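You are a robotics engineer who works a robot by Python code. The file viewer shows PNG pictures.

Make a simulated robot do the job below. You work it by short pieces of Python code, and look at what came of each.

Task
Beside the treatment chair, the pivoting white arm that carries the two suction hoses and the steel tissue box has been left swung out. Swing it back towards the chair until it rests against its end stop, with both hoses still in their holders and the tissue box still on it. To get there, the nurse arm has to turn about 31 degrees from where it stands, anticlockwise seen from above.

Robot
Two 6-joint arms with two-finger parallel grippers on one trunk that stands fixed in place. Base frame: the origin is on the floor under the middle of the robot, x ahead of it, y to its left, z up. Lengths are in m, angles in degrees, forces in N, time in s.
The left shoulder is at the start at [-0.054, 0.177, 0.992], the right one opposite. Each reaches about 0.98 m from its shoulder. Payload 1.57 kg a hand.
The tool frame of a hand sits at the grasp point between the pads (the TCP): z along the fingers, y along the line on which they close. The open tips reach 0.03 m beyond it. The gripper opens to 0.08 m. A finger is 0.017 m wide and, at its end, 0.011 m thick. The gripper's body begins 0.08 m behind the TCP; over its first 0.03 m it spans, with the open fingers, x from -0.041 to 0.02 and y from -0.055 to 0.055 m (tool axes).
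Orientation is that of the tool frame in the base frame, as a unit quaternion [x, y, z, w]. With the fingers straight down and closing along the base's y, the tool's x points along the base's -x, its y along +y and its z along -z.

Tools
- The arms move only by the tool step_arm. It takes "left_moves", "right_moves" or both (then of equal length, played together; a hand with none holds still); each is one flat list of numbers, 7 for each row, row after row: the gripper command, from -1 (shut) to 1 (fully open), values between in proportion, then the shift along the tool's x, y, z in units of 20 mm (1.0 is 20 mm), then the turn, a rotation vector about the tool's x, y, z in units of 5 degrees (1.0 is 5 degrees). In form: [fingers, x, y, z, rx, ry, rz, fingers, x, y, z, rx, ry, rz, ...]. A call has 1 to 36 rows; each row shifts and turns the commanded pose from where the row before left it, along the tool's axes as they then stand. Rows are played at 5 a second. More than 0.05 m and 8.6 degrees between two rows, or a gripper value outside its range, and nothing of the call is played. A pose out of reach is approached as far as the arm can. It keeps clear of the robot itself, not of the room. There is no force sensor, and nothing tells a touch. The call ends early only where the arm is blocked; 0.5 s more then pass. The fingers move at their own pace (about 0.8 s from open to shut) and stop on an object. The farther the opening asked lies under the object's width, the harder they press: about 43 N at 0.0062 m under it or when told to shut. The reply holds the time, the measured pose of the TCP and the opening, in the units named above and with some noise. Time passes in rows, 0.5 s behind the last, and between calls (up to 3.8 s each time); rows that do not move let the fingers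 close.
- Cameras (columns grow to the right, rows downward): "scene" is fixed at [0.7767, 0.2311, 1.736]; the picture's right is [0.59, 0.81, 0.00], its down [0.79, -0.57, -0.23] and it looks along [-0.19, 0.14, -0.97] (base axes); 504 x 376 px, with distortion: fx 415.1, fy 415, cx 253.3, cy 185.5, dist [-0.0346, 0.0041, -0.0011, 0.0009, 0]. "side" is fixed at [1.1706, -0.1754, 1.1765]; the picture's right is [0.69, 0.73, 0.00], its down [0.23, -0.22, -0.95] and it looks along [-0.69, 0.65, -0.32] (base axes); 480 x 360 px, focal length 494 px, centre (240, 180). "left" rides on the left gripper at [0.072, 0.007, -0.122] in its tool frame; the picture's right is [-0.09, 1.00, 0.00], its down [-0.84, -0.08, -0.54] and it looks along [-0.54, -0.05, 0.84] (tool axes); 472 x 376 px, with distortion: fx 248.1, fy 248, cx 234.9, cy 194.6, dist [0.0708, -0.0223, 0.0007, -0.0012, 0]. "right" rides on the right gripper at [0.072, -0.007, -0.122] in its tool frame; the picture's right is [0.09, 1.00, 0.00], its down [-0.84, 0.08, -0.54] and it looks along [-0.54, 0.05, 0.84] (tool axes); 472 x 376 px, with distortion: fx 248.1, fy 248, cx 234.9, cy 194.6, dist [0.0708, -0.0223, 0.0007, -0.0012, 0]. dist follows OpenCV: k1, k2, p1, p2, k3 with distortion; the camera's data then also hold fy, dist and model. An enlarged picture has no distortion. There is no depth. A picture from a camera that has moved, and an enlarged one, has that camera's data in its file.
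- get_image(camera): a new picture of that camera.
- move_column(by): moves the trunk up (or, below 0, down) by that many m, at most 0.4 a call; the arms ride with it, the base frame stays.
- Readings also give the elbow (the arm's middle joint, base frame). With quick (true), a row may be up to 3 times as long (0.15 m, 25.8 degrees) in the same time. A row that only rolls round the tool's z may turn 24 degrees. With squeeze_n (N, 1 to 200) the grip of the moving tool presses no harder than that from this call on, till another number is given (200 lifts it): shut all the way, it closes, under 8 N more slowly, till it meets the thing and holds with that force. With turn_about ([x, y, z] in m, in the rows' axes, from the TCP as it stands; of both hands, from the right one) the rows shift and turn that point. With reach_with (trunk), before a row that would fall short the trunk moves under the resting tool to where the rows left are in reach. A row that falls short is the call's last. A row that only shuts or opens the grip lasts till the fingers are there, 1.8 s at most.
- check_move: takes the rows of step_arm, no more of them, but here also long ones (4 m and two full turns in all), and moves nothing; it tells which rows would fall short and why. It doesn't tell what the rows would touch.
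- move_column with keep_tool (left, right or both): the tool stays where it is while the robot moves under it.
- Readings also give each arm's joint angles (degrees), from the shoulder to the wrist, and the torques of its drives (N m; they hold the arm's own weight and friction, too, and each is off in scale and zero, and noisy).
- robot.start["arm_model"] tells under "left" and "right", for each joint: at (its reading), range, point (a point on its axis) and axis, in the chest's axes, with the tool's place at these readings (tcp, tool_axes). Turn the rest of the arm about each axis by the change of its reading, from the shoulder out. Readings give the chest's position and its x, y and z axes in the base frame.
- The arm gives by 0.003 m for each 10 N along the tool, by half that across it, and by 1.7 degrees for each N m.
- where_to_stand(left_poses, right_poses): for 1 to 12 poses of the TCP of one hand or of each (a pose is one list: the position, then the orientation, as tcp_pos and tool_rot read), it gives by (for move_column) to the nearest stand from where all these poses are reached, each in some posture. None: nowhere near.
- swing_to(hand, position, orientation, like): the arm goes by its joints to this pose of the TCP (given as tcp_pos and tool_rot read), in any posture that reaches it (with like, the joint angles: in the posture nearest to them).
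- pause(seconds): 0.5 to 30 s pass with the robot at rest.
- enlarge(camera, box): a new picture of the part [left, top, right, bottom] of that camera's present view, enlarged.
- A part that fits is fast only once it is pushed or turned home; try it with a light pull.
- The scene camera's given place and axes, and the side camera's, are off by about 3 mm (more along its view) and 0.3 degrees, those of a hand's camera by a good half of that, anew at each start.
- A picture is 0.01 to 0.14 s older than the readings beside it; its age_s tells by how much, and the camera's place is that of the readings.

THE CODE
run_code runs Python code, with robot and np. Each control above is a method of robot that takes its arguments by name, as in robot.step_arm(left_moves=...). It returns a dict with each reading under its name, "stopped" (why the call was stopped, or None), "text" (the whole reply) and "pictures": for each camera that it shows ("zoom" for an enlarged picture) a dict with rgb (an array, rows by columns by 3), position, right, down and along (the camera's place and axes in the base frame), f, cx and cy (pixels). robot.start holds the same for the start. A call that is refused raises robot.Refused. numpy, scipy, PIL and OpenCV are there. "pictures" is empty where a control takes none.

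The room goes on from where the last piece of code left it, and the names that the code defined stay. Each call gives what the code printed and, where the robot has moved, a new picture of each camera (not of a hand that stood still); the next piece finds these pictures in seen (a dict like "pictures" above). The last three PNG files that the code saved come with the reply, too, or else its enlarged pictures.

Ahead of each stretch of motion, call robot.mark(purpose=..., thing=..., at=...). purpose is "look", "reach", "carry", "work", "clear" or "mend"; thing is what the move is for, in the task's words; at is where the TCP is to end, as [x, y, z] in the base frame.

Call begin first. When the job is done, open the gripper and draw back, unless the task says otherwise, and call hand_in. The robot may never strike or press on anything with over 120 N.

Request:
begin()

```text
The code runs in /workdir/runs/start0.
time_s: 0.0
left_tcp_pos: [0.3273, 0.4154, 0.9919]
left_tool_rot: [-0.001, 1.0, -0.001, -0.001]
left_width: 0.08
left_joint angles: [34.6, 2.1, 0.0, 103.0, 4.7, 83.3, -34.9]
left_joint torques: [-0.26, -8.79, -0.83, -10.93, -0.08, 0.31, -0.03]
left_elbow: [0.0043, 0.1805, 1.3299]
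right_tcp_pos: [0.5104, 0.0934, 1.0776]
right_tool_rot: [0.0, 1.0, -0.001, 0.0]
right_width: 0.08
right_joint angles: [-27.7, 31.3, 0.0, 73.7, -3.8, 82.8, 27.9]
right_joint torques: [-0.28, -26.44, -0.33, -14.82, 0.02, 0.02, -0.01]
right_elbow: [0.1424, -0.091, 1.2597]
trunk travel left (down, up): [-0.275, 0.053]
chest position: [-0.0844, 0.0002, 0.9979]
chest axes: [[0.9899, 0.0004, -0.1418], [-0.0004, 1.0, 0.0], [0.1418, 0.0001, 0.9899]]
at 0 s; pictures: scene, right, left, side
```

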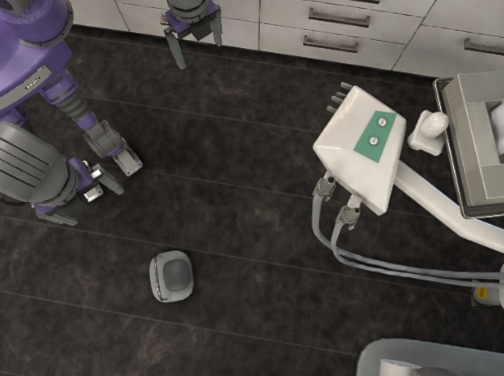

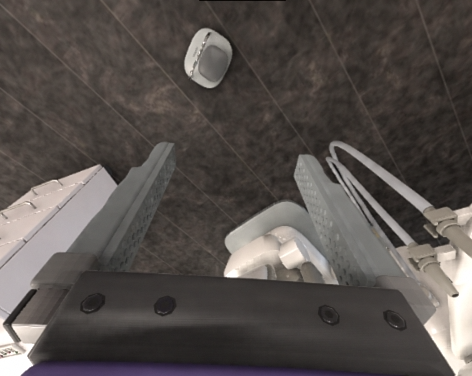

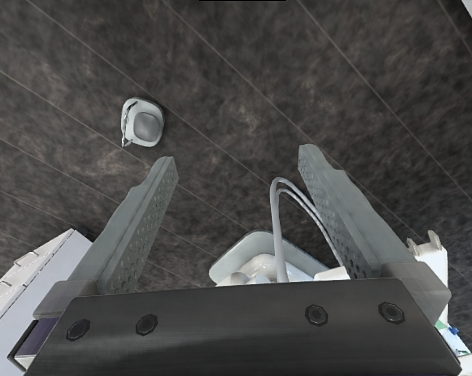

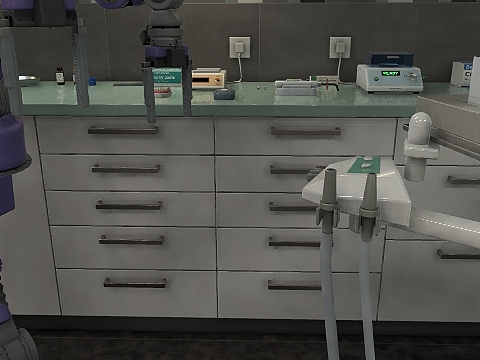

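```python
from PIL import Image
import os
print(robot.start.keys())
for k,v in robot.start['pictures'].items():
    print(k, {a:(b if a!='rgb' else b.shape) for a,b in v.items()})
    Image.fromarray(v['rgb']).resize((v['rgb'].shape[1]*2,v['rgb'].shape[0]*2),Image.LANCZOS).save(f'{k}0.png') if k in('scene',) else None
print(robot.start['arm_model'])
z1=robot.enlarge(camera='scene',box=[290,50,504,260])
Image.fromarray(z1['pictures']['zoom']['rgb']).save('z1.png')
z2=robot.enlarge(camera='side',box=[280,80,480,280])
Image.fromarray(z2['pictures']['zoom']['rgb']).save('z2.png')
print({a:(b if a!='rgb' else b.shape) for a,b in z1['pictures']['zoom'].items()})
print({a:(b if a!='rgb' else b.shape) for a,b in z2['pictures']['zoom'].items()})
```

```text
dict_keys(['stopped', 'text', 'time_s', 'left_tcp_pos', 'left_tool_rot', 'left_width', 'left_joint angles', 'left_joint torques', 'left_elbow', 'right_tcp_pos', 'right_tool_rot', 'right_width', 'right_joint angles', 'right_joint torques', 'right_elbow', 'trunk travel left (down, up)', 'chest position', 'chest axes', 'pictures', 'arm_model'])
scene {'position': array([0.7767, 0.2311, 1.736 ]), 'right': array([0.5854, 0.8107, 0.    ]), 'down': array([ 0.7881, -0.5691, -0.2346]), 'along': array([-0.1902,  0.1374, -0.9721]), 'f': 415.1, 'cx': 253.3, 'cy': 185.5, 'fy': 415.0, 'dist': array([-0.0346,  0.0041, -0.0011,  0.0009,  0.    ]), 'model': 'radial', 'age_s': 0.048, 'rgb': (376, 504, 3)}
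right {'position': array([0.4388, 0.0871, 1.1984]), 'right': array([-0.0942,  0.9956,  0.0011]), 'down': array([0.8371, 0.0786, 0.5413]), 'along': array([ 0.5389,  0.0519, -0.8408]), 'f': 248.1, 'cx': 234.9, 'cy': 194.6, 'fy': 248.0, 'dist': array([ 0.0708, -0.0223,  0.0007, -0.0012,  0.    ]), 'model': 'radial', 'age_s': 0.017, 'rgb': (376, 472, 3)}
left {'position': array([0.257 , 0.421 , 1.1144]), 'right': array([ 9.120e-02,  9.958e-01, -5.000e-04]), 'down': array([ 0.8366, -0.0764,  0.5424]), 'along': array([ 0.5401, -0.0499, -0.8402]), 'f': 248.1, 'cx': 234.9, 'cy': 194.6, 'fy': 248.0, 'dist': array([ 0.0708, -0.0223,  0.0007, -0.0012,  0.    ]), 'model': 'radial', 'age_s': 0.046, 'rgb': (376, 472, 3)}
side {'position': array([ 1.1706, -0.1754,  1.1765]), 'right': array([0.6859, 0.7277, 0.    ]), 'down': array([ 0.2324, -0.2191, -0.9476]), 'along': array([-0.6896,  0.65  , -0.3194]), 'f': 494.2, 'cx': 240.0, 'cy': 180.0, 'age_s': 0.022, 'rgb': (360, 480, 3)}
{'left': {'at': [34.62, 2.13, 0.0, 102.96, 4.66, 83.29, -34.86], 'range': [[-129.0, 129.0], [-52.0, 84.0], [0.0, 0.0], [28.0, 167.0], [-164.0, 164.0], [-115.0, 115.0], [-172.0, 172.0]], 'point': [[0.03, 0.1766, -0.1619], [0.03, 0.1766, 0.0], [0.0332, 0.1787, 0.1029], [0.0405, 0.1838, 0.343], [0.2946, 0.3592, 0.2719], [0.3769, 0.416, 0.2719], [0.3861, 0.416, 0.2076]], 'axis': [[0.0, 0.0, 1.0], [0.0, 0.0, 0.0], [0.0, 0.0, 0.0], [0.0, 0.0, 0.0], [-0.823, -0.5681, 0.0], [-0.5662, 0.8203, -0.0812], [-0.1419, 0.0, 0.9899]], 'slides': [False, False, False, False, False, False, False], 'tcp': [0.4081, 0.416, 0.0542], 'tool_axes': [[-0.9899, -0.0005, -0.1419], [-0.0005, 1.0, -0.0001], [0.1419, 0.0, -0.9899]]}, 'right': {'at': [-27.65, 31.3, 0.0, 73.71, -3.81, 82.77, 27.87], 'range': [[-129.0, 129.0], [-52.0, 84.0], [0.0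, 0.0], [28.0, 167.0], [-164.0, 164.0], [-115.0, 115.0], [-172.0, 172.0]], 'point': [[0.03, -0.1766, -0.1619], [0.03, -0.1766, 0.0], [0.0774, -0.1517, 0.088], [0.1879, -0.0938, 0.2932], [0.4573, 0.0473, 0.3821], [0.5459, 0.0937, 0.3821], [0.5551, 0.0937, 0.3178]], 'axis': [[0.0, 0.0, -1.0], [0.0, 0.0, 0.0], [0.0, 0.0, 0.0], [0.0, 0.0, 0.0], [0.8858, 0.4641, 0.0], [-0.4631, 0.8838, -0.0665], [0.1421, 0.0, -0.9899]], 'slides': [False, False, False, False, False, False, False], 'tcp': [0.5771, 0.0937, 0.1644], 'tool_axes': [[-0.9899, -0.0005, -0.1421], [-0.0005, 1.0, -0.0001], [0.1421, 0.0, -0.9899]]}}
{'position': array([0.7767, 0.2311, 1.736 ]), 'right': array([0.5854, 0.8107, 0.    ]), 'down': array([ 0.7881, -0.5691, -0.2346]), 'along': array([-0.1902,  0.1374, -0.9721]), 'f': 733.9, 'cx': 39.5, 'cy': 242.6, 'age_s': 0.048, 'rgb': (376, 504, 3)}
{'position': array([ 1.1706, -0.1754,  1.1765]), 'right': array([0.6859, 0.7277, 0.    ]), 'down': array([ 0.2324, -0.2191, -0.9476]), 'along': array([-0.6896,  0.65  , -0.3194]), 'f': 889.5, 'cx': 48.0, 'cy': 180.0, 'age_s': 0.022, 'rgb': (360, 480, 3)}
at 0 s; pictures: scene0.png, z1.png, z2.png
```

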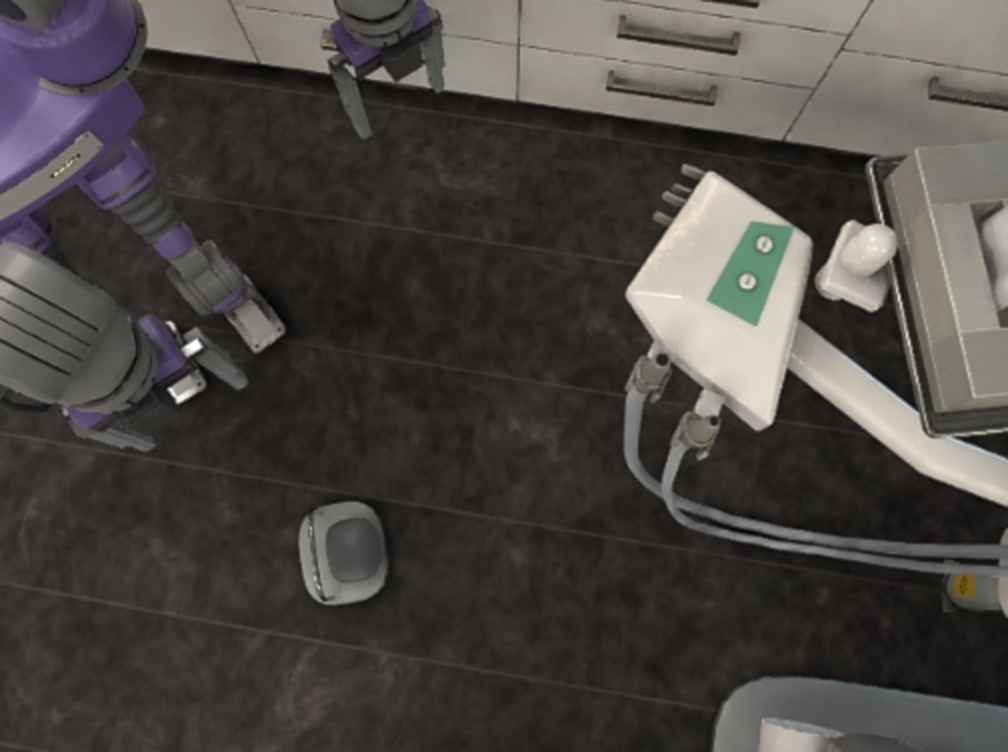

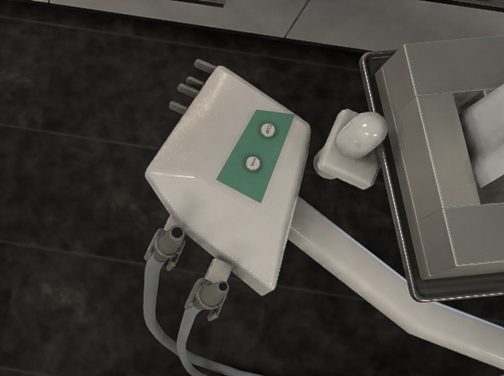

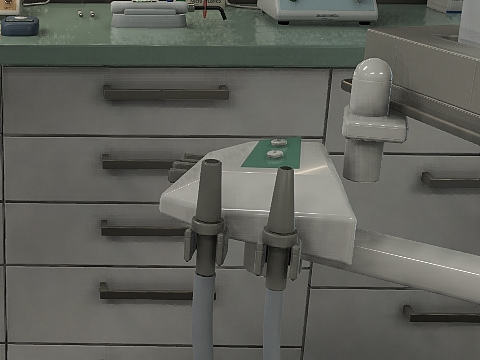

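```python
def zoom(cam,box,name,scale=2):
    z=robot.enlarge(camera=cam,box=box)['pictures']['zoom']
    im=Image.fromarray(z['rgb']); im.resize((im.width*scale,im.height*scale),Image.LANCZOS).save(name)
    return z
zs1=zoom('scene',[300,70,430,230],'zs1.png')
zs2=zoom('side',[290,130,430,250],'zs2.png')
zs3=zoom('scene',[380,160,504,376],'zs3.png')
for z in (zs1,zs2,zs3): print({a:(b if a!='rgb' else b.shape) for a,b in z.items()})
```

```text
{'position': array([0.7767, 0.2311, 1.736 ]), 'right': array([0.5854, 0.8107, 0.    ]), 'down': array([ 0.7881, -0.5691, -0.2346]), 'along': array([-0.1902,  0.1374, -0.9721]), 'f': 969.4, 'cx': -10.5, 'cy': 271.5, 'age_s': 0.048, 'rgb': (376, 504, 3)}
{'position': array([ 1.1706, -0.1754,  1.1765]), 'right': array([0.6859, 0.7277, 0.    ]), 'down': array([ 0.2324, -0.2191, -0.9476]), 'along': array([-0.6896,  0.65  , -0.3194]), 'f': 1482.5, 'cx': -120.0, 'cy': 150.0, 'age_s': 0.022, 'rgb': (360, 480, 3)}
{'position': array([0.7767, 0.2311, 1.736 ]), 'right': array([0.5854, 0.8107, 0.    ]), 'down': array([ 0.7881, -0.5691, -0.2346]), 'along': array([-0.1902,  0.1374, -0.9721]), 'f': 709.6, 'cx': 54.8, 'cy': 43.7, 'age_s': 0.048, 'rgb': (376, 504, 3)}
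at 0 s; pictures: zs1.png, zs2.png, zs3.png
```

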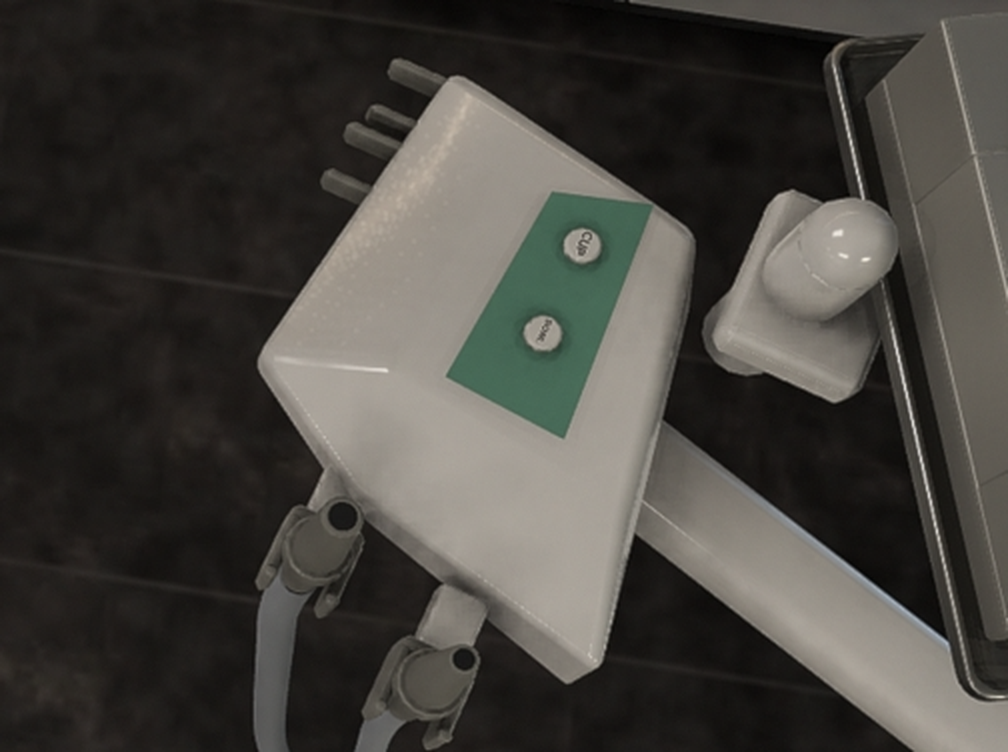

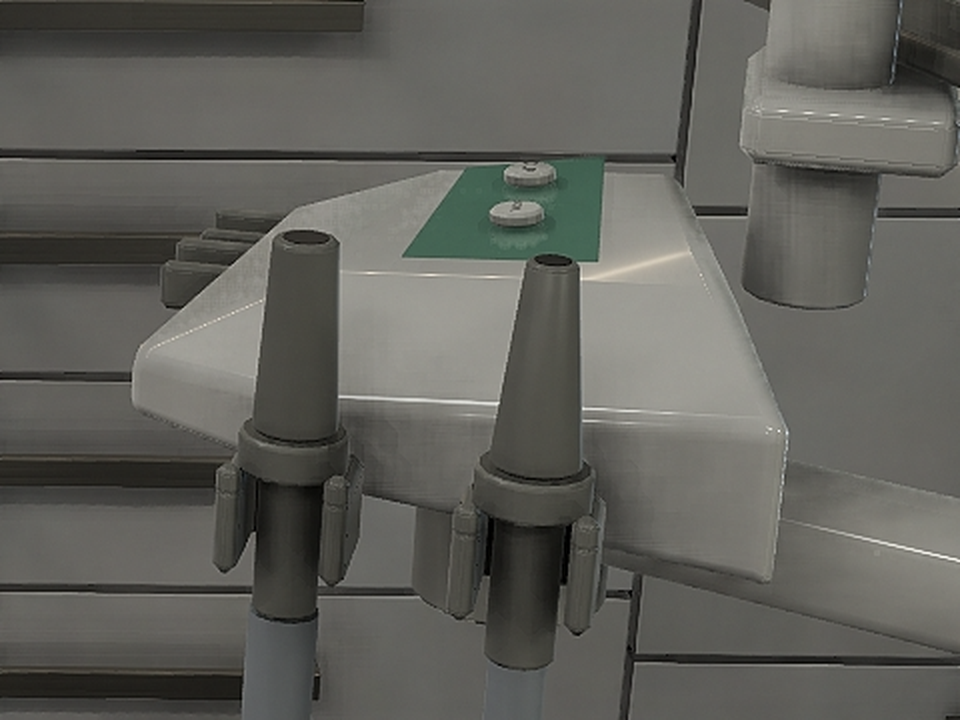

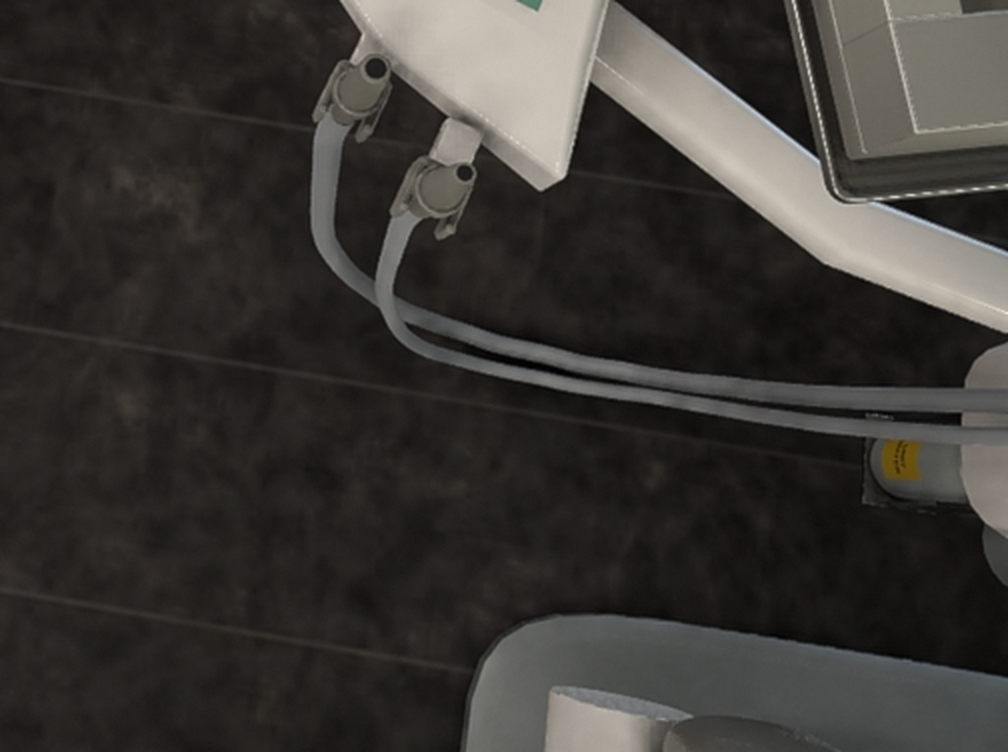

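```python
import cv2
def ray(c,u,v,s=1):
    if s!=1: u=(u+0.5)/s-0.5; v=(v+0.5)/s-0.5
    if 'dist' in c:
        K=np.array([[c['f'],0,c['cx']],[0,c.get('fy',c['f']),c['cy']],[0,0,1]])
        x,y=cv2.undistortPoints(np.array([[[u,v]]],float),K,np.array(c['dist'],float))[0,0]
    else:
        x=(u-c['cx'])/c['f']; y=(v-c['cy'])/c['f']
    d=c['along']+x*c['right']+y*c['down']
    return np.array(c['position']),d/np.linalg.norm(d)
def tri(*rays):
    A=np.zeros((3,3));b=np.zeros(3)
    for p,d in rays:
        M=np.eye(3)-np.outer(d,d);A+=M;b+=M@p
    X=np.linalg.solve(A,b)
    return X,[float(np.linalg.norm(np.cross(X-p,d))) for p,d in rays]
def atz(r,z):
    p,d=r; return p+d*(z-p[2])/d[2]
def proj(c,X,s=1):
    X=np.array(X,float)-c['position']; x=X@c['right']/(X@c['along']); y=X@c['down']/(X@c['along'])
    if 'dist' in c:
        k1,k2,p1,p2,k3=c['dist']; r2=x*x+y*y; g=1+k1*r2+k2*r2*r2
        x,y=x*g+2*p1*x*y+p2*(r2+2*x*x), y*g+p1*(r2+2*y*y)+2*p2*x*y
    u=x*c['f']+c['cx']; v=y*c.get('fy',c['f'])+c['cy']
    return np.array([(u+.5)*s-.5,(v+.5)*s-.5])
np.set_printoptions(precision=4,suppress=True)
pts={'cup':((582,244),(530,170)),'bowl':((542,332),(516,210)),'g_nl':((447,376),(403,257)),'g_nr':((565,438),(599,261)),'g_fr':((651,206),(604,158)),'g_fl':((553,192),(467,165)),
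'tip1':((342,516),(306,238)),'tip2':((463,659),(553,260)),'nose':((262,358),(140,352)),'rear_near_top':((600,662),(779,428)),'rear_near_bot':((570,683),(770,580)),
'far':((458,77),(297,209)),'prong1':((325,177),(165,264)),'prong4':((393,65),(218,213))}
P={}
for k,(a,b) in pts.items():
    X,e=tri(ray(zs1,*a,2),ray(zs2,*b,2)); P[k]=X; print(k,X,np.round(e,4))
zr=zoom('right',[200,100,472,376],'zr.png')
zl=zoom('left',[200,100,472,376],'zl.png')
zs4=zoom('side',[360,70,480,290],'zs4.png')
```

```text
cup [0.6608 0.6545 0.9051] [0.0005 0.0005]
bowl [0.6829 0.6124 0.9049] [0.0005 0.0005]
g_nl [0.6729 0.5674 0.8969] [0.0008 0.0008]
g_nr [0.7273 0.5892 0.9036] [0.0007 0.0007]
g_fr [0.6647 0.6938 0.9023] [0.0006 0.0006]
g_fl [0.6319 0.6629 0.8992] [0.0011 0.0011]
tip1 [0.6998 0.4785 0.9283] [0.0004 0.0004]
tip2 [0.7786 0.4774 0.9406] [0.0004 0.0004]
nose [0.6109 0.5165 0.8621] [0.0002 0.0002]
rear_near_top [0.8145 0.5419 0.887 ] [0.0014 0.0014]
rear_near_bot [0.8167 0.5408 0.843 ] [0.0006 0.0006]
far [0.5502 0.6826 0.8615] [0.0023 0.0023]
prong1 [0.5546 0.5986 0.8599] [0.0004 0.0004]
prong4 [0.5269 0.6633 0.8587] [0.0005 0.0005]
at 0 s; pictures: zr.png, zl.png, zs4.png
```

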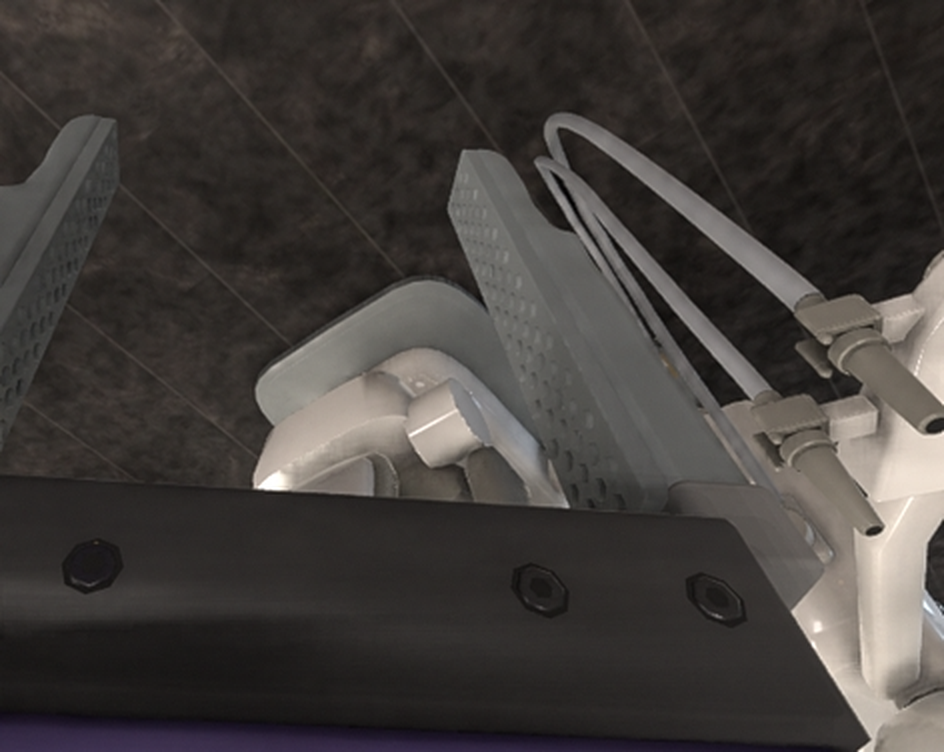

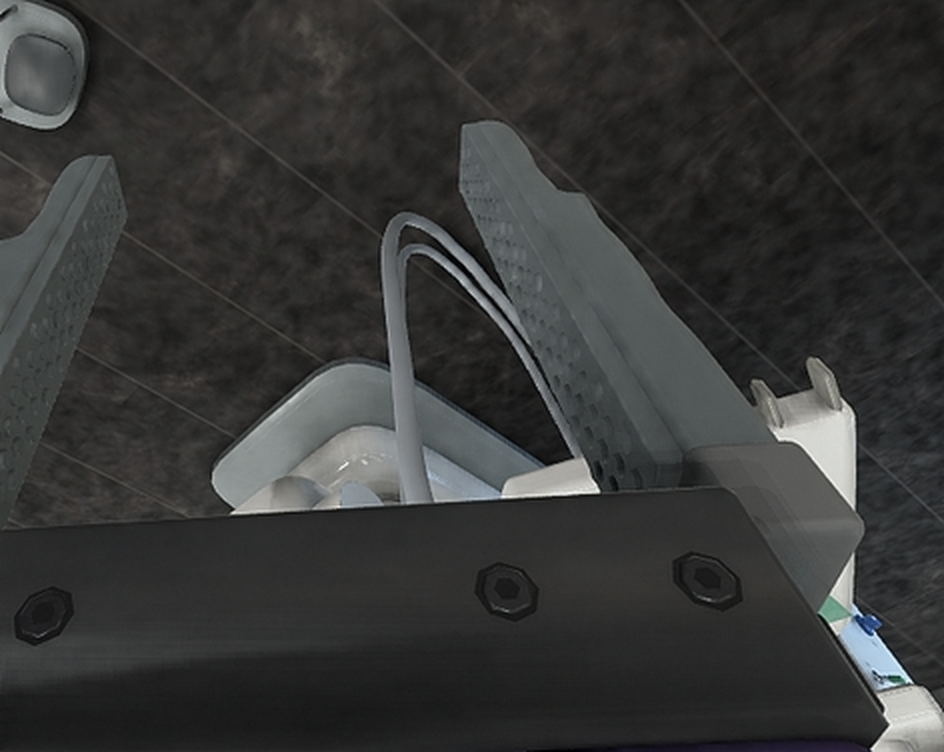

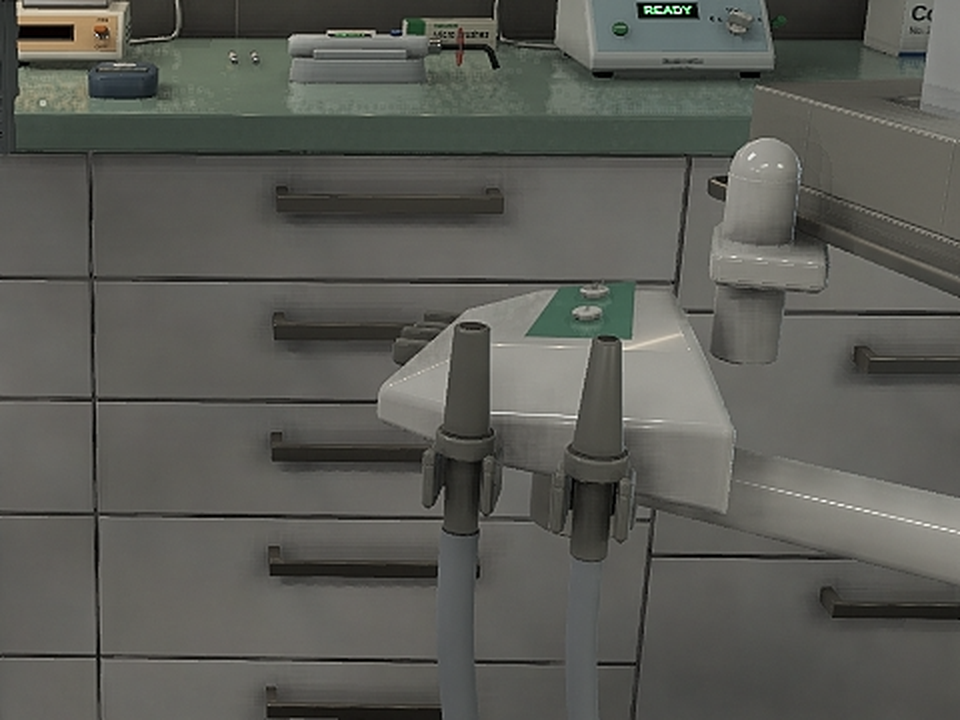

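```python
print('far top',atz(ray(zs1,458,77,2),0.862),'rear far',atz(ray(zs1,692,236,2),0.887))
for n,a,b in [('rearfar',(692,238),(672,178))]:
    print(n,tri(ray(zs1,*a,2),ray(zs2,*b,2)))
print('knob top',tri(ray(zs1,852,238,2),ray(zs4,765,142,2)))
print('knob bot',tri(ray(zs1,742,338,2),ray(zs4,744,355,2)))
print('box corner',tri(ray(zs1,944,19,2),ray(zs4,755,88,2)))
print('tray corner',tri(ray(zs1,838,48,2),ray(zs4,712,180,2)))
# left camera on prongs / far corner
print('prong4 L',tri(ray(zs1,393,65,2),ray(zl,815,361,2)))
print('far L',tri(ray(zs1,458,77,2),ray(zl,851,408,2)))
for k in ('tip1','tip2','rear_near_top','rear_near_bot','nose'): print(k,proj(zr,P[k],2))
# arm lower/near silhouette edge: planes from scene and side
def plane(c,a,b,s=2):
    p,d1=ray(c,*a,s);_,d2=ray(c,*b,s);n=np.cross(d1,d2);return p,n/np.linalg.norm(n)
def hit(r,pl):
    p,d=r;q,n=pl;return p+d*((q-p)@n)/(d@n)
pl=plane(zs2,(790,520),(955,562))
for uv in [(645,503),(760,592),(860,668)]: print('arm highlight',hit(ray(zs1,*uv,2),pl))
for z in (0.6,0.65,0.7,0.75,0.8): print(z,'root',atz(ray(zr,890,690,2),z),'bend',atz(ray(zs3,826,262,2),z),'edge end',atz(ray(zs3,1005,335,2),z))
zr2=zoom('right',[400,230,472,376],'zr2.png')
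zl2=zoom('left',[390,215,472,376],'zl2.png')
zs5=zoom('scene',[400,120,504,320],'zs5.png')
```

```text
far top [0.5521 0.6839 0.862 ] rear far [0.6858 0.7084 0.887 ]
rearfar (array([0.6871, 0.7005, 0.8988]), [0.0009408851080450325, 0.0009408851080448166])
knob top (array([0.7364, 0.6968, 1.    ]), [0.0002746129980718779, 0.00027461299807203743])
knob bot (array([0.7364, 0.7026, 0.8706]), [0.0006489770006060725, 0.0006489770006059573])
box corner (array([0.6862, 0.78  , 1.0162]), [0.0020543663122896197, 0.0020543663122894037])
tray corner (array([0.6624, 0.7809, 0.9538]), [0.000945703033540285, 0.0009457030335401858])
prong4 L (array([0.5212, 0.6746, 0.838 ]), [0.0006592238097757924, 0.0006592238097754446])
far L (array([0.5474, 0.6937, 0.8474]), [0.002022633023589331, 0.0020226330235894384])
tip1 [935.4191 445.887 ]
tip2 [871.6266 551.4725]
rear_near_top [876.2933 520.0072]
rear_near_bot [831.614  472.1821]
nose [999.7489 254.6152]
arm highlight [0.7713 0.6361 0.8198]
arm highlight [0.838  0.6541 0.8157]
arm highlight [0.8949 0.6702 0.8119]
0.6 root [1.5915 1.2369 0.6   ] bend [1.0057 0.772  0.6   ] edge end [1.1313 0.8474 0.6   ]
0.65 root [1.4952 1.1408 0.65  ] bend [0.9956 0.7482 0.65  ] edge end [1.1157 0.8202 0.65  ]
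0.7 root [1.3988 1.0448 0.7   ] bend [0.9856 0.7244 0.7   ] edge end [1.1    0.7931 0.7   ]
0.75 root [1.3025 0.9487 0.75  ] bend [0.9755 0.7006 0.75  ] edge end [1.0844 0.766  0.75  ]
0.8 root [1.2062 0.8526 0.8   ] bend [0.9654 0.6767 0.8   ] edge end [1.0688 0.7389 0.8   ]
at 0 s; pictures: zr2.png, zl2.png, zs5.png
```

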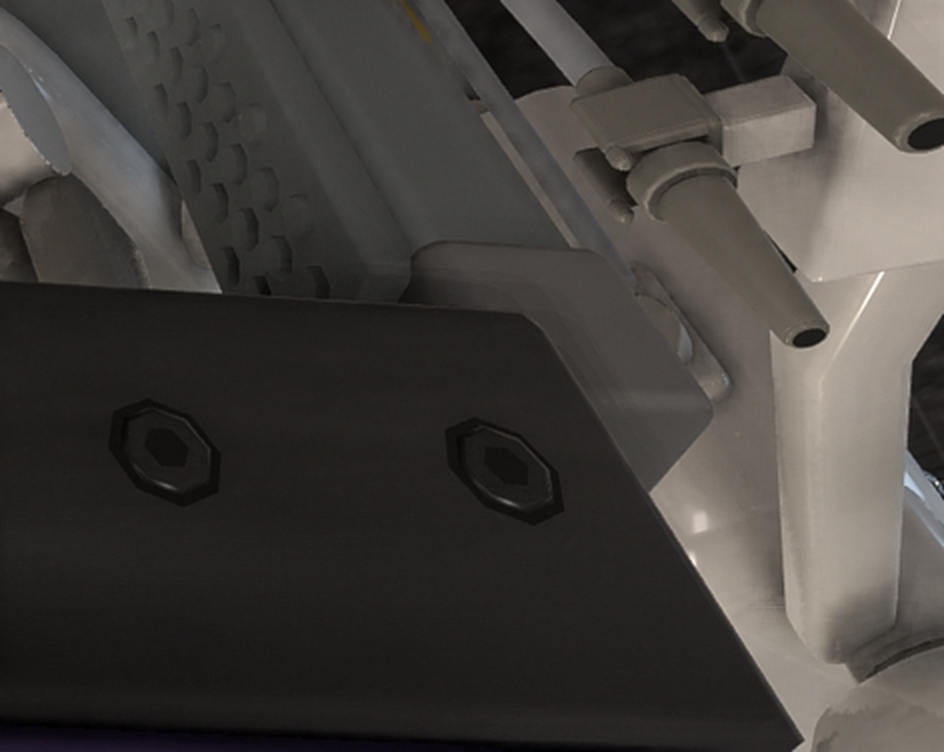

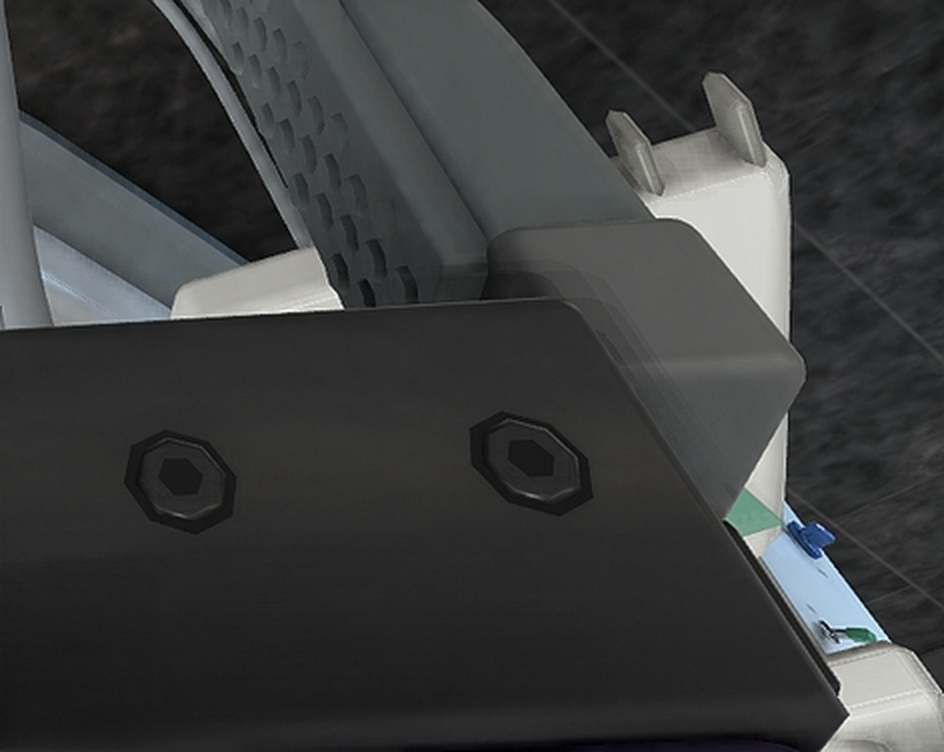

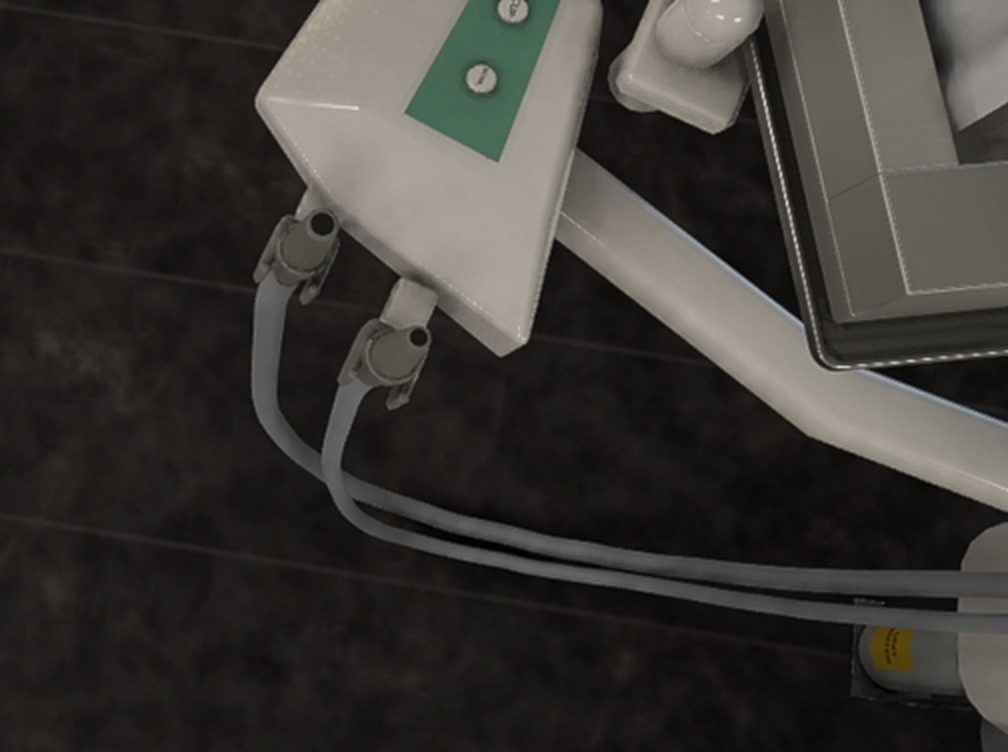

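```python
from scipy.spatial.transform import Rotation as Rot, Slerp
def Rtool(az,tilt):
    R0=Rot.from_quat([0,1,0,0])
    return Rot.from_euler('z',az,degrees=True)*Rot.from_euler('y',-tilt,degrees=True)*R0
def rows(p,R,poses,grip):
    out=[]
    for i,(q,S) in enumerate(poses):
        g=grip[i] if hasattr(grip,'__len__') else grip
        out+= [float(g)]+list(map(float,R.inv().apply(q-p)/0.02))+list(map(float,np.degrees((R.inv()*S).as_rotvec())/5))
        p,R=q,S
    return out
def ease(n): 
    t=np.arange(1,n+1)/n; return 0.5-0.5*np.cos(np.pi*t)
def bez(ps,t):
    ps=[np.array(p,float) for p in ps]
    while len(ps)>1: ps=[a*(1-t)+b*t for a,b in zip(ps[:-1],ps[1:])]
    return ps[0]
def rz(a): return Rot.from_euler('z',a,degrees=True)
p0=np.array(robot.start['left_tcp_pos']);R0=Rot.from_quat(robot.start['left_tool_rot'])
piv=np.array([1.22,0.86,0])
pre=np.array([0.588,0.735,0.858]); con=np.array([0.592,0.712,0.858])
for az,tilt,k in [(10,35,1),(10,40,1),(10,45,1),(10,35,0.5),(10,40,.5)]:
    R1=Rtool(az,tilt)
    poses=[(pre,R1),(con,R1)]+[(piv+rz(a).apply(con-piv),rz(a*k)*R1) for a in (8,16,24,31,35)]
    r=robot.check_move(left_moves=rows(p0,R0,poses,-1))
    print(az,tilt,k,R1.as_matrix()[:,2],r['text'])
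print(poses[-2][0])
```

```text
10 35 1 [ 0.5649  0.0996 -0.8192] left hand would fall short: row 7 (row 7: the arm is stretched; short by 0.011 m and 1.0 degrees; the last pose is in reach with the trunk moved by 0.05 m; with reach_with the robot looks for a place from which the rows are in reach)
10 40 1 [ 0.633   0.1116 -0.766 ] every row is in reach
10 45 1 [ 0.6964  0.1228 -0.7071] every row is in reach
10 35 0.5 [ 0.5649  0.0996 -0.8192] every row is in reach
10 40 0.5 [ 0.633   0.1116 -0.766 ] every row is in reach
[0.7579 0.4097 0.858 ]
at 0 s; pictures: scene, side
```

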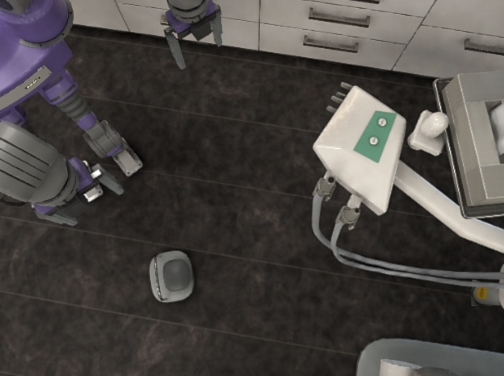

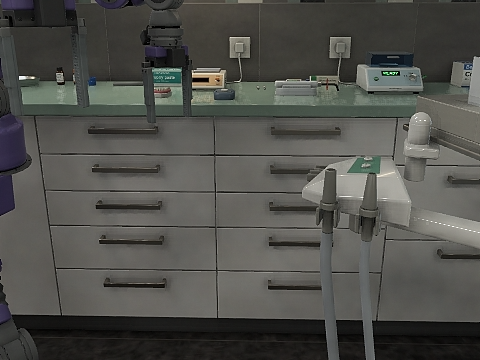

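```python
R1=Rtool(10,42); zt=R1.as_matrix()[:,2]
pre=np.array([0.588,0.735,0.858])
ctrl=[p0,[0.37,0.56,0.995],pre-0.15*zt+np.array([0,0.005,0]),pre]
sl=Slerp([0,1],Rot.concatenate([R0,R1]))
T=ease(18)
poses=[(bez(ctrl,t),sl(min(1,t/0.9))) for t in T]
for q,S in poses: print(q,'tip',q+0.03*S.as_matrix()[:,2],'cam',q+S.apply([0.072,0.007,-0.122]))
mv=rows(p0,R0,poses,-1)
print(np.linalg.norm(np.array(mv).reshape(-1,7)[:,1:4],axis=1).max()*0.02)
c=robot.check_move(left_moves=mv); print(c['text'])
assert 'every row' in c['text']
robot.mark(purpose='reach',thing='the far edge of the nurse arm head',at=pre.tolist())
r=robot.step_arm(left_moves=mv); print(r['text'])
cmd=poses[-1]
```

```text
[0.3283 0.4187 0.992 ] tip [0.3284 0.4187 0.962 ] cam [0.2558 0.4256 1.1137]
[0.3314 0.4285 0.9921] tip [0.332  0.4285 0.9621] cam [0.2566 0.4349 1.1124]
[0.3369 0.4447 0.9921] tip [0.3385 0.4447 0.9622] cam [0.2585 0.4502 1.1102]
[0.3453 0.4666 0.9917] tip [0.3481 0.4668 0.9619] cam [0.2621 0.471  1.1065]
[0.3569 0.4936 0.9905] tip [0.3612 0.494  0.9608] cam [0.2681 0.4966 1.101 ]
[0.3721 0.5246 0.988 ] tip [0.3781 0.5252 0.9586] cam [0.277  0.5257 1.0931]
[0.3908 0.558  0.9836] tip [0.3987 0.5589 0.9547] cam [0.2891 0.5571 1.0824]
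[0.4126 0.592  0.977 ] tip [0.4224 0.5932 0.9487] cam [0.3043 0.5889 1.0686]
[0.4366 0.6248 0.9679] tip [0.4484 0.6263 0.9404] cam [0.3222 0.6193 1.0516]
[0.4619 0.6546 0.9562] tip [0.4756 0.6565 0.9296] cam [0.342  0.6467 1.0316]
[0.4873 0.68   0.9422] tip [0.5027 0.6823 0.9165] cam [0.3627 0.6698 1.0091]
[0.5116 0.7002 0.9264] tip [0.5286 0.7029 0.9018] cam [0.3831 0.6878 0.9851]
[0.5336 0.7149 0.9098] tip [0.552  0.718  0.8863] cam [0.4021 0.7006 0.9609]
[0.5526 0.7247 0.8937] tip [0.5721 0.7281 0.8711] cam [0.4189 0.7086 0.938 ]
[0.5679 0.7305 0.8793] tip [0.5877 0.734  0.857 ] cam [0.4336 0.714  0.9217]
[0.579  0.7335 0.8679] tip [0.5988 0.737  0.8456] cam [0.4447 0.7169 0.9103]
[0.5857 0.7347 0.8605] tip [0.6055 0.7382 0.8382] cam [0.4514 0.7181 0.903 ]
[0.588 0.735 0.858] tip [0.6078 0.7385 0.8357] cam [0.4537 0.7184 0.9005]
0.04166203839491987
every row is in reach
time_s: 4.0
left_tcp_pos: [0.589, 0.7368, 0.8601]
left_tool_rot: [-0.081, 0.93, 0.033, 0.358]
left_width: 0.0
left_joint angles: [47.5, 64.7, 0.0, 98.2, 36.8, 53.2, -49.6]
left_joint torques: [0.74, -20.78, -0.85, -11.71, 0.37, -0.13, -0.04]
left_elbow: [0.1735, 0.4037, 1.1088]
right_tcp_pos: [0.5104, 0.0935, 1.0776]
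right_tool_rot: [0.0, 1.0, -0.001, 0.0]
right_width: 0.08
right_joint angles: [-27.7, 31.3, 0.0, 73.7, -3.8, 82.8, 27.9]
right_joint torques: [-1.07, -26.11, -0.29, -14.62, 0.05, 0.05, 0.0]
right_elbow: [0.1424, -0.091, 1.2597]
left joints allow a turn about the tool's z of: [120.0, -220.0]
trunk travel left (down, up): [-0.275, 0.053]
chest position: [-0.0843, 0.0003, 0.9979]
chest axes: [[0.9899, 0.0, -0.1419], [0.0, 1.0, -0.0001], [0.1419, 0.0001, 0.9899]]
at 4 s; pictures: scene, left, side
```

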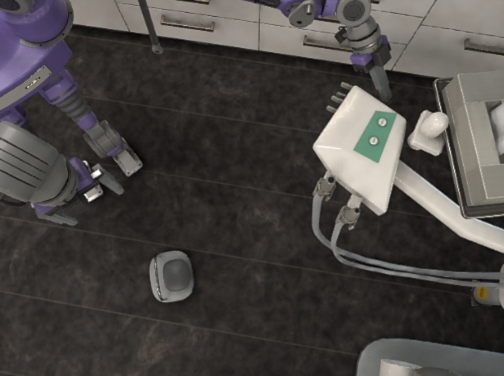

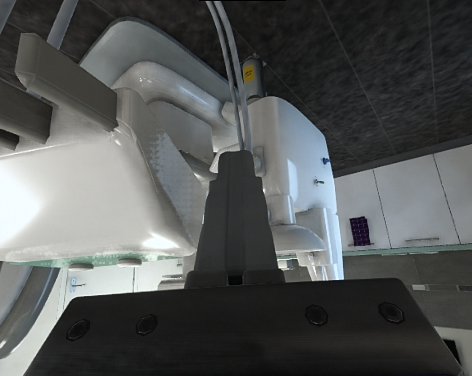

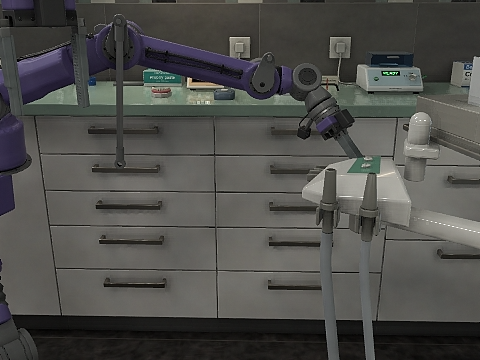

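```python
base_t=np.array(r['left_joint torques'])
L=seen['left']; print({a:b for a,b in L.items() if a!='rgb'})
Image.fromarray(L['rgb'][::-1,::-1]).resize((944,752),Image.LANCZOS).save('L.png')
za=zoom('scene',[320,30,430,140],'za.png')
zb=zoom('left',[90,60,330,280],'zb.png')
for k in ('far','prong4','cup','bowl'): print(k,proj(zb,P[k],2),proj(za,P[k],2))
print(proj(zb,[1.22,0.86,0.8],2))
```

```text
{'position': array([0.4558, 0.7194, 0.9025]), 'right': array([-0.1072,  0.9923,  0.0622]), 'down': array([ 0.2673, -0.0316,  0.9631]), 'along': array([ 0.9577,  0.1199, -0.2619]), 'f': 248.1, 'cx': 234.9, 'cy': 194.6, 'fy': 248.0, 'dist': array([ 0.0708, -0.0223,  0.0007, -0.0012,  0.    ]), 'model': 'radial', 'age_s': 0.018}
far [117.3297 342.8774] [362.1347 384.3212]
prong4 [-225.4879  206.9646] [273.1736 367.9831]
cup [159.5663 731.1097] [546.7418 627.0798]
bowl [  4.8118 739.4789] [488.8262 754.4926]
[611.3346 571.4942]
at 4 s; pictures: L.png, za.png, zb.png
```

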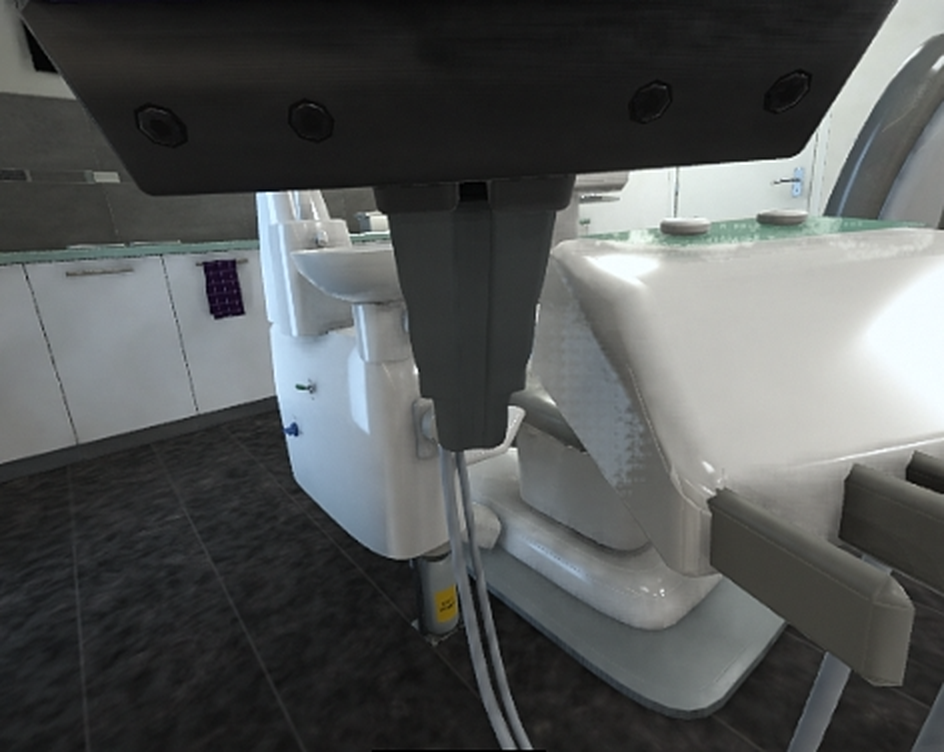

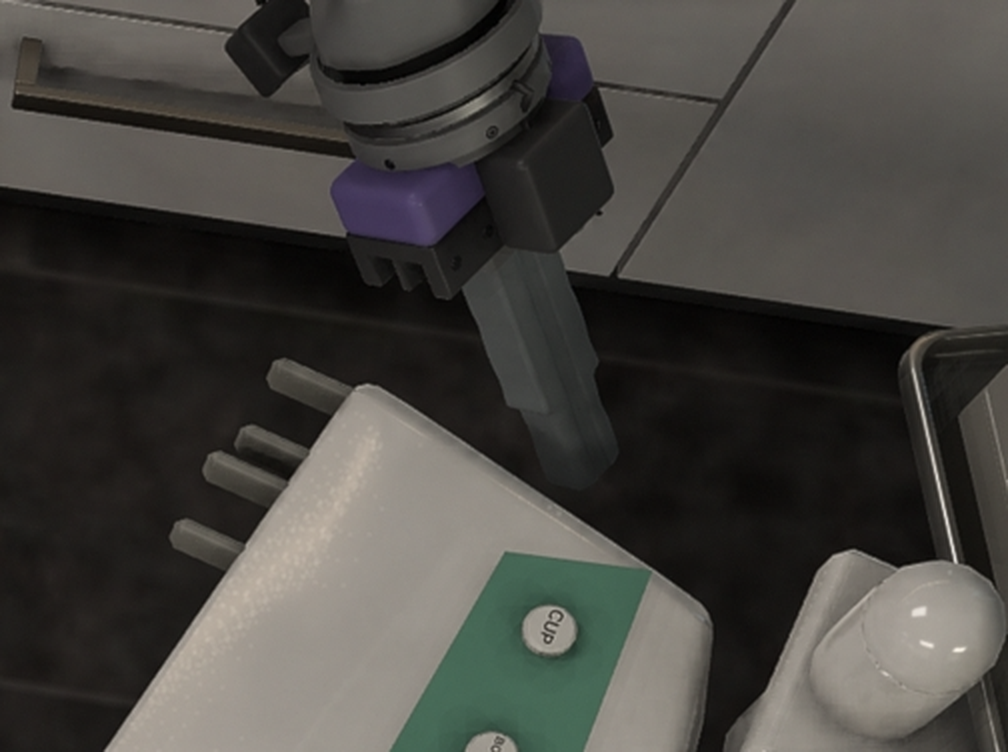

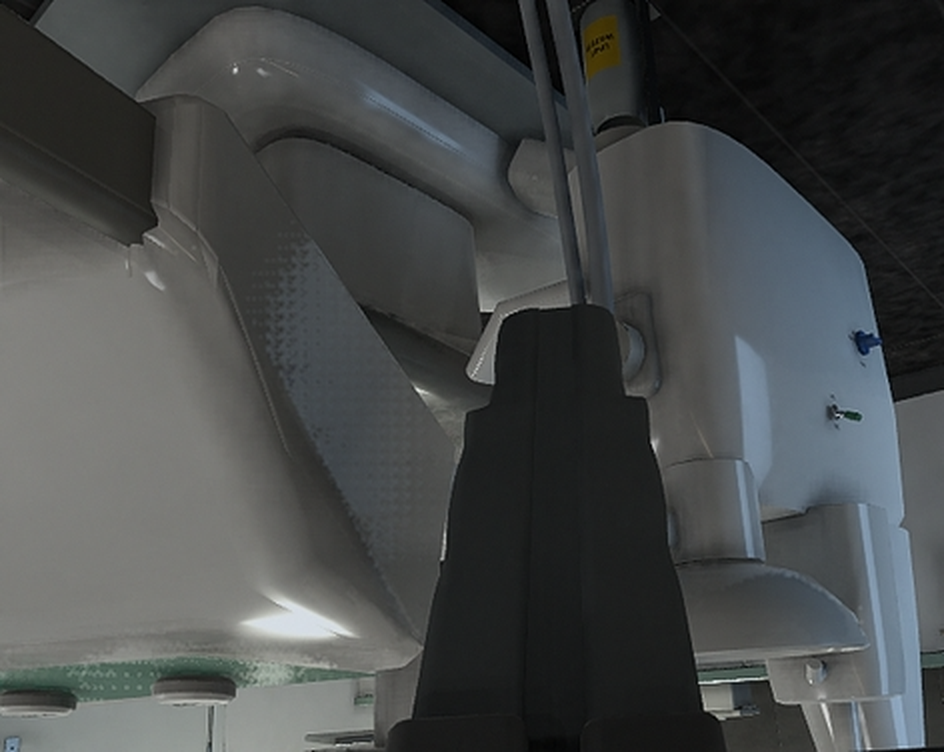

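```python
X,e=tri(ray(za,373,386,2),ray(zb,205,262,2)); print('corner top',X,e)
vp=lambda a,b:(a,np.cross(b-a,[0,0,1])/np.linalg.norm(np.cross(b-a,[0,0,1])))
X2,e=tri(ray(za,700,608,2),ray(zb,420,645,2)); print('rear top',X2,e)
pl=vp(X,X2)
for uv in [(205,100),(300,235),(380,345),(440,430),(260,380),(300,460),(360,545)]: print(uv,hit(ray(zb,*uv,2),pl))
print('pedestal',tri(ray(zb,708,560,2),ray(zr2,935,680,2)))
print('arm root',tri(ray(zb,660,535,2),ray(zr2,850,640,2)))
def green(z,show=None):
    im=z['rgb'].astype(float); m=((im[...,1]-im[...,0])>18)&((im[...,1]-im[...,2])>4)
    m=cv2.morphologyEx(m.astype(np.uint8),cv2.MORPH_OPEN,np.ones((3,3)))
    n,lab,st,_=cv2.connectedComponentsWithStats(m); k=1+np.argmax(st[1:,4]); m=(lab==k).astype(np.uint8)
    cs,_=cv2.findContours(m,cv2.RETR_EXTERNAL,cv2.CHAIN_APPROX_NONE); c=max(cs,key=len)[:,0,:]
    return np.array([atz(ray(z,u,v),0.901)[:2] for u,v in c])
def look_head(center,name=None):
    u,v=proj(robot.start['pictures']['scene'],center)
    b=[int(max(0,u-45)),int(max(0,v-40)),int(min(504,u+45)),int(min(376,v+40))]
    z=robot.enlarge(camera='scene',box=b)['pictures']['zoom']
    if name: Image.fromarray(z['rgb']).save(name)
    return green(z),z
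gc=np.array([0.675,0.63,0.901])
G0,zg0=look_head(gc,'g0.png')
from scipy.spatial import cKDTree
def fit(G,a0):
    c0=G0.mean(0); a=np.radians(a0); 
    Rm=np.array([[np.cos(a),-np.sin(a)],[np.sin(a),np.cos(a)]]); t=G.mean(0)-Rm@c0
    tree=cKDTree(G)
    from scipy.optimize import least_squares
    # point-to-line ICP
    tg=np.roll(G,-8,0)-np.roll(G,8,0); nr=np.c_[-tg[:,1],tg[:,0]]; nr/=np.linalg.norm(nr,axis=1)[:,None]
    x=np.array([a,*G.mean(0)])
    f=lambda x:(G0-c0)@np.array([[np.cos(x[0]),np.sin(x[0])],[-np.sin(x[0]),np.cos(x[0])]])+x[1:]
    for _ in range(15):
        d,i=tree.query(f(x)); x=least_squares(lambda x:((f(x)-G[i])*nr[i]).sum(1),x,loss='soft_l1',f_scale=0.0005).x
    a=x[0];Rm=np.array([[np.cos(a),-np.sin(a)],[np.sin(a),np.cos(a)]]); t=x[1:]-Rm@c0
    pv=np.linalg.solve(np.eye(2)-Rm,t) if abs(a)>0.02 else None
    return dict(ang=np.degrees(a),c=x[1:],shift=x[1:]-c0,piv=pv,res=d.mean())
print(G0.mean(0),len(G0)); print(fit(green(zs1),0)); print(fit(look_head(gc+[0.01,0.01,0])[0],0))
zt0=zoom('scene',[410,50,504,230],'tray0.png')
```

```text
corner top [0.5503 0.6912 0.8511] [0.0004948094837216834, 0.0004948094837218073]
rear top [0.6824 0.7091 0.8879] [0.001227340927583306, 0.0012273409275834317]
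(205, 100) [0.5493 0.691  0.8301]
(300, 235) [0.5859 0.696  0.8273]
(380, 345) [0.6446 0.704  0.822 ]
(440, 430) [0.7346 0.7162 0.8148]
(260, 380) [0.5701 0.6939 0.8587]
(300, 460) [0.5878 0.6963 0.8652]
(360, 545) [0.6252 0.7013 0.8723]
pedestal (array([1.2713, 0.9657, 0.786 ]), [0.00044488610612427275, 0.00044488610612469895])
arm root (array([1.2664, 0.9205, 0.7632]), [0.00297799183459238, 0.0029779918345923])
[0.6774 0.6278] 632
{'ang': np.float64(-0.02731674329970939), 'c': array([0.6771, 0.6278]), 'shift': array([-0.0003, -0.    ]), 'piv': None, 'res': np.float64(0.0006053043272036971)}
{'ang': np.float64(0.00039330881081213015), 'c': array([0.6774, 0.6278]), 'shift': array([-0., -0.]), 'piv': None, 'res': np.float64(0.0001808650933576246)}
at 4 s; pictures: g0.png, tray0.png
```

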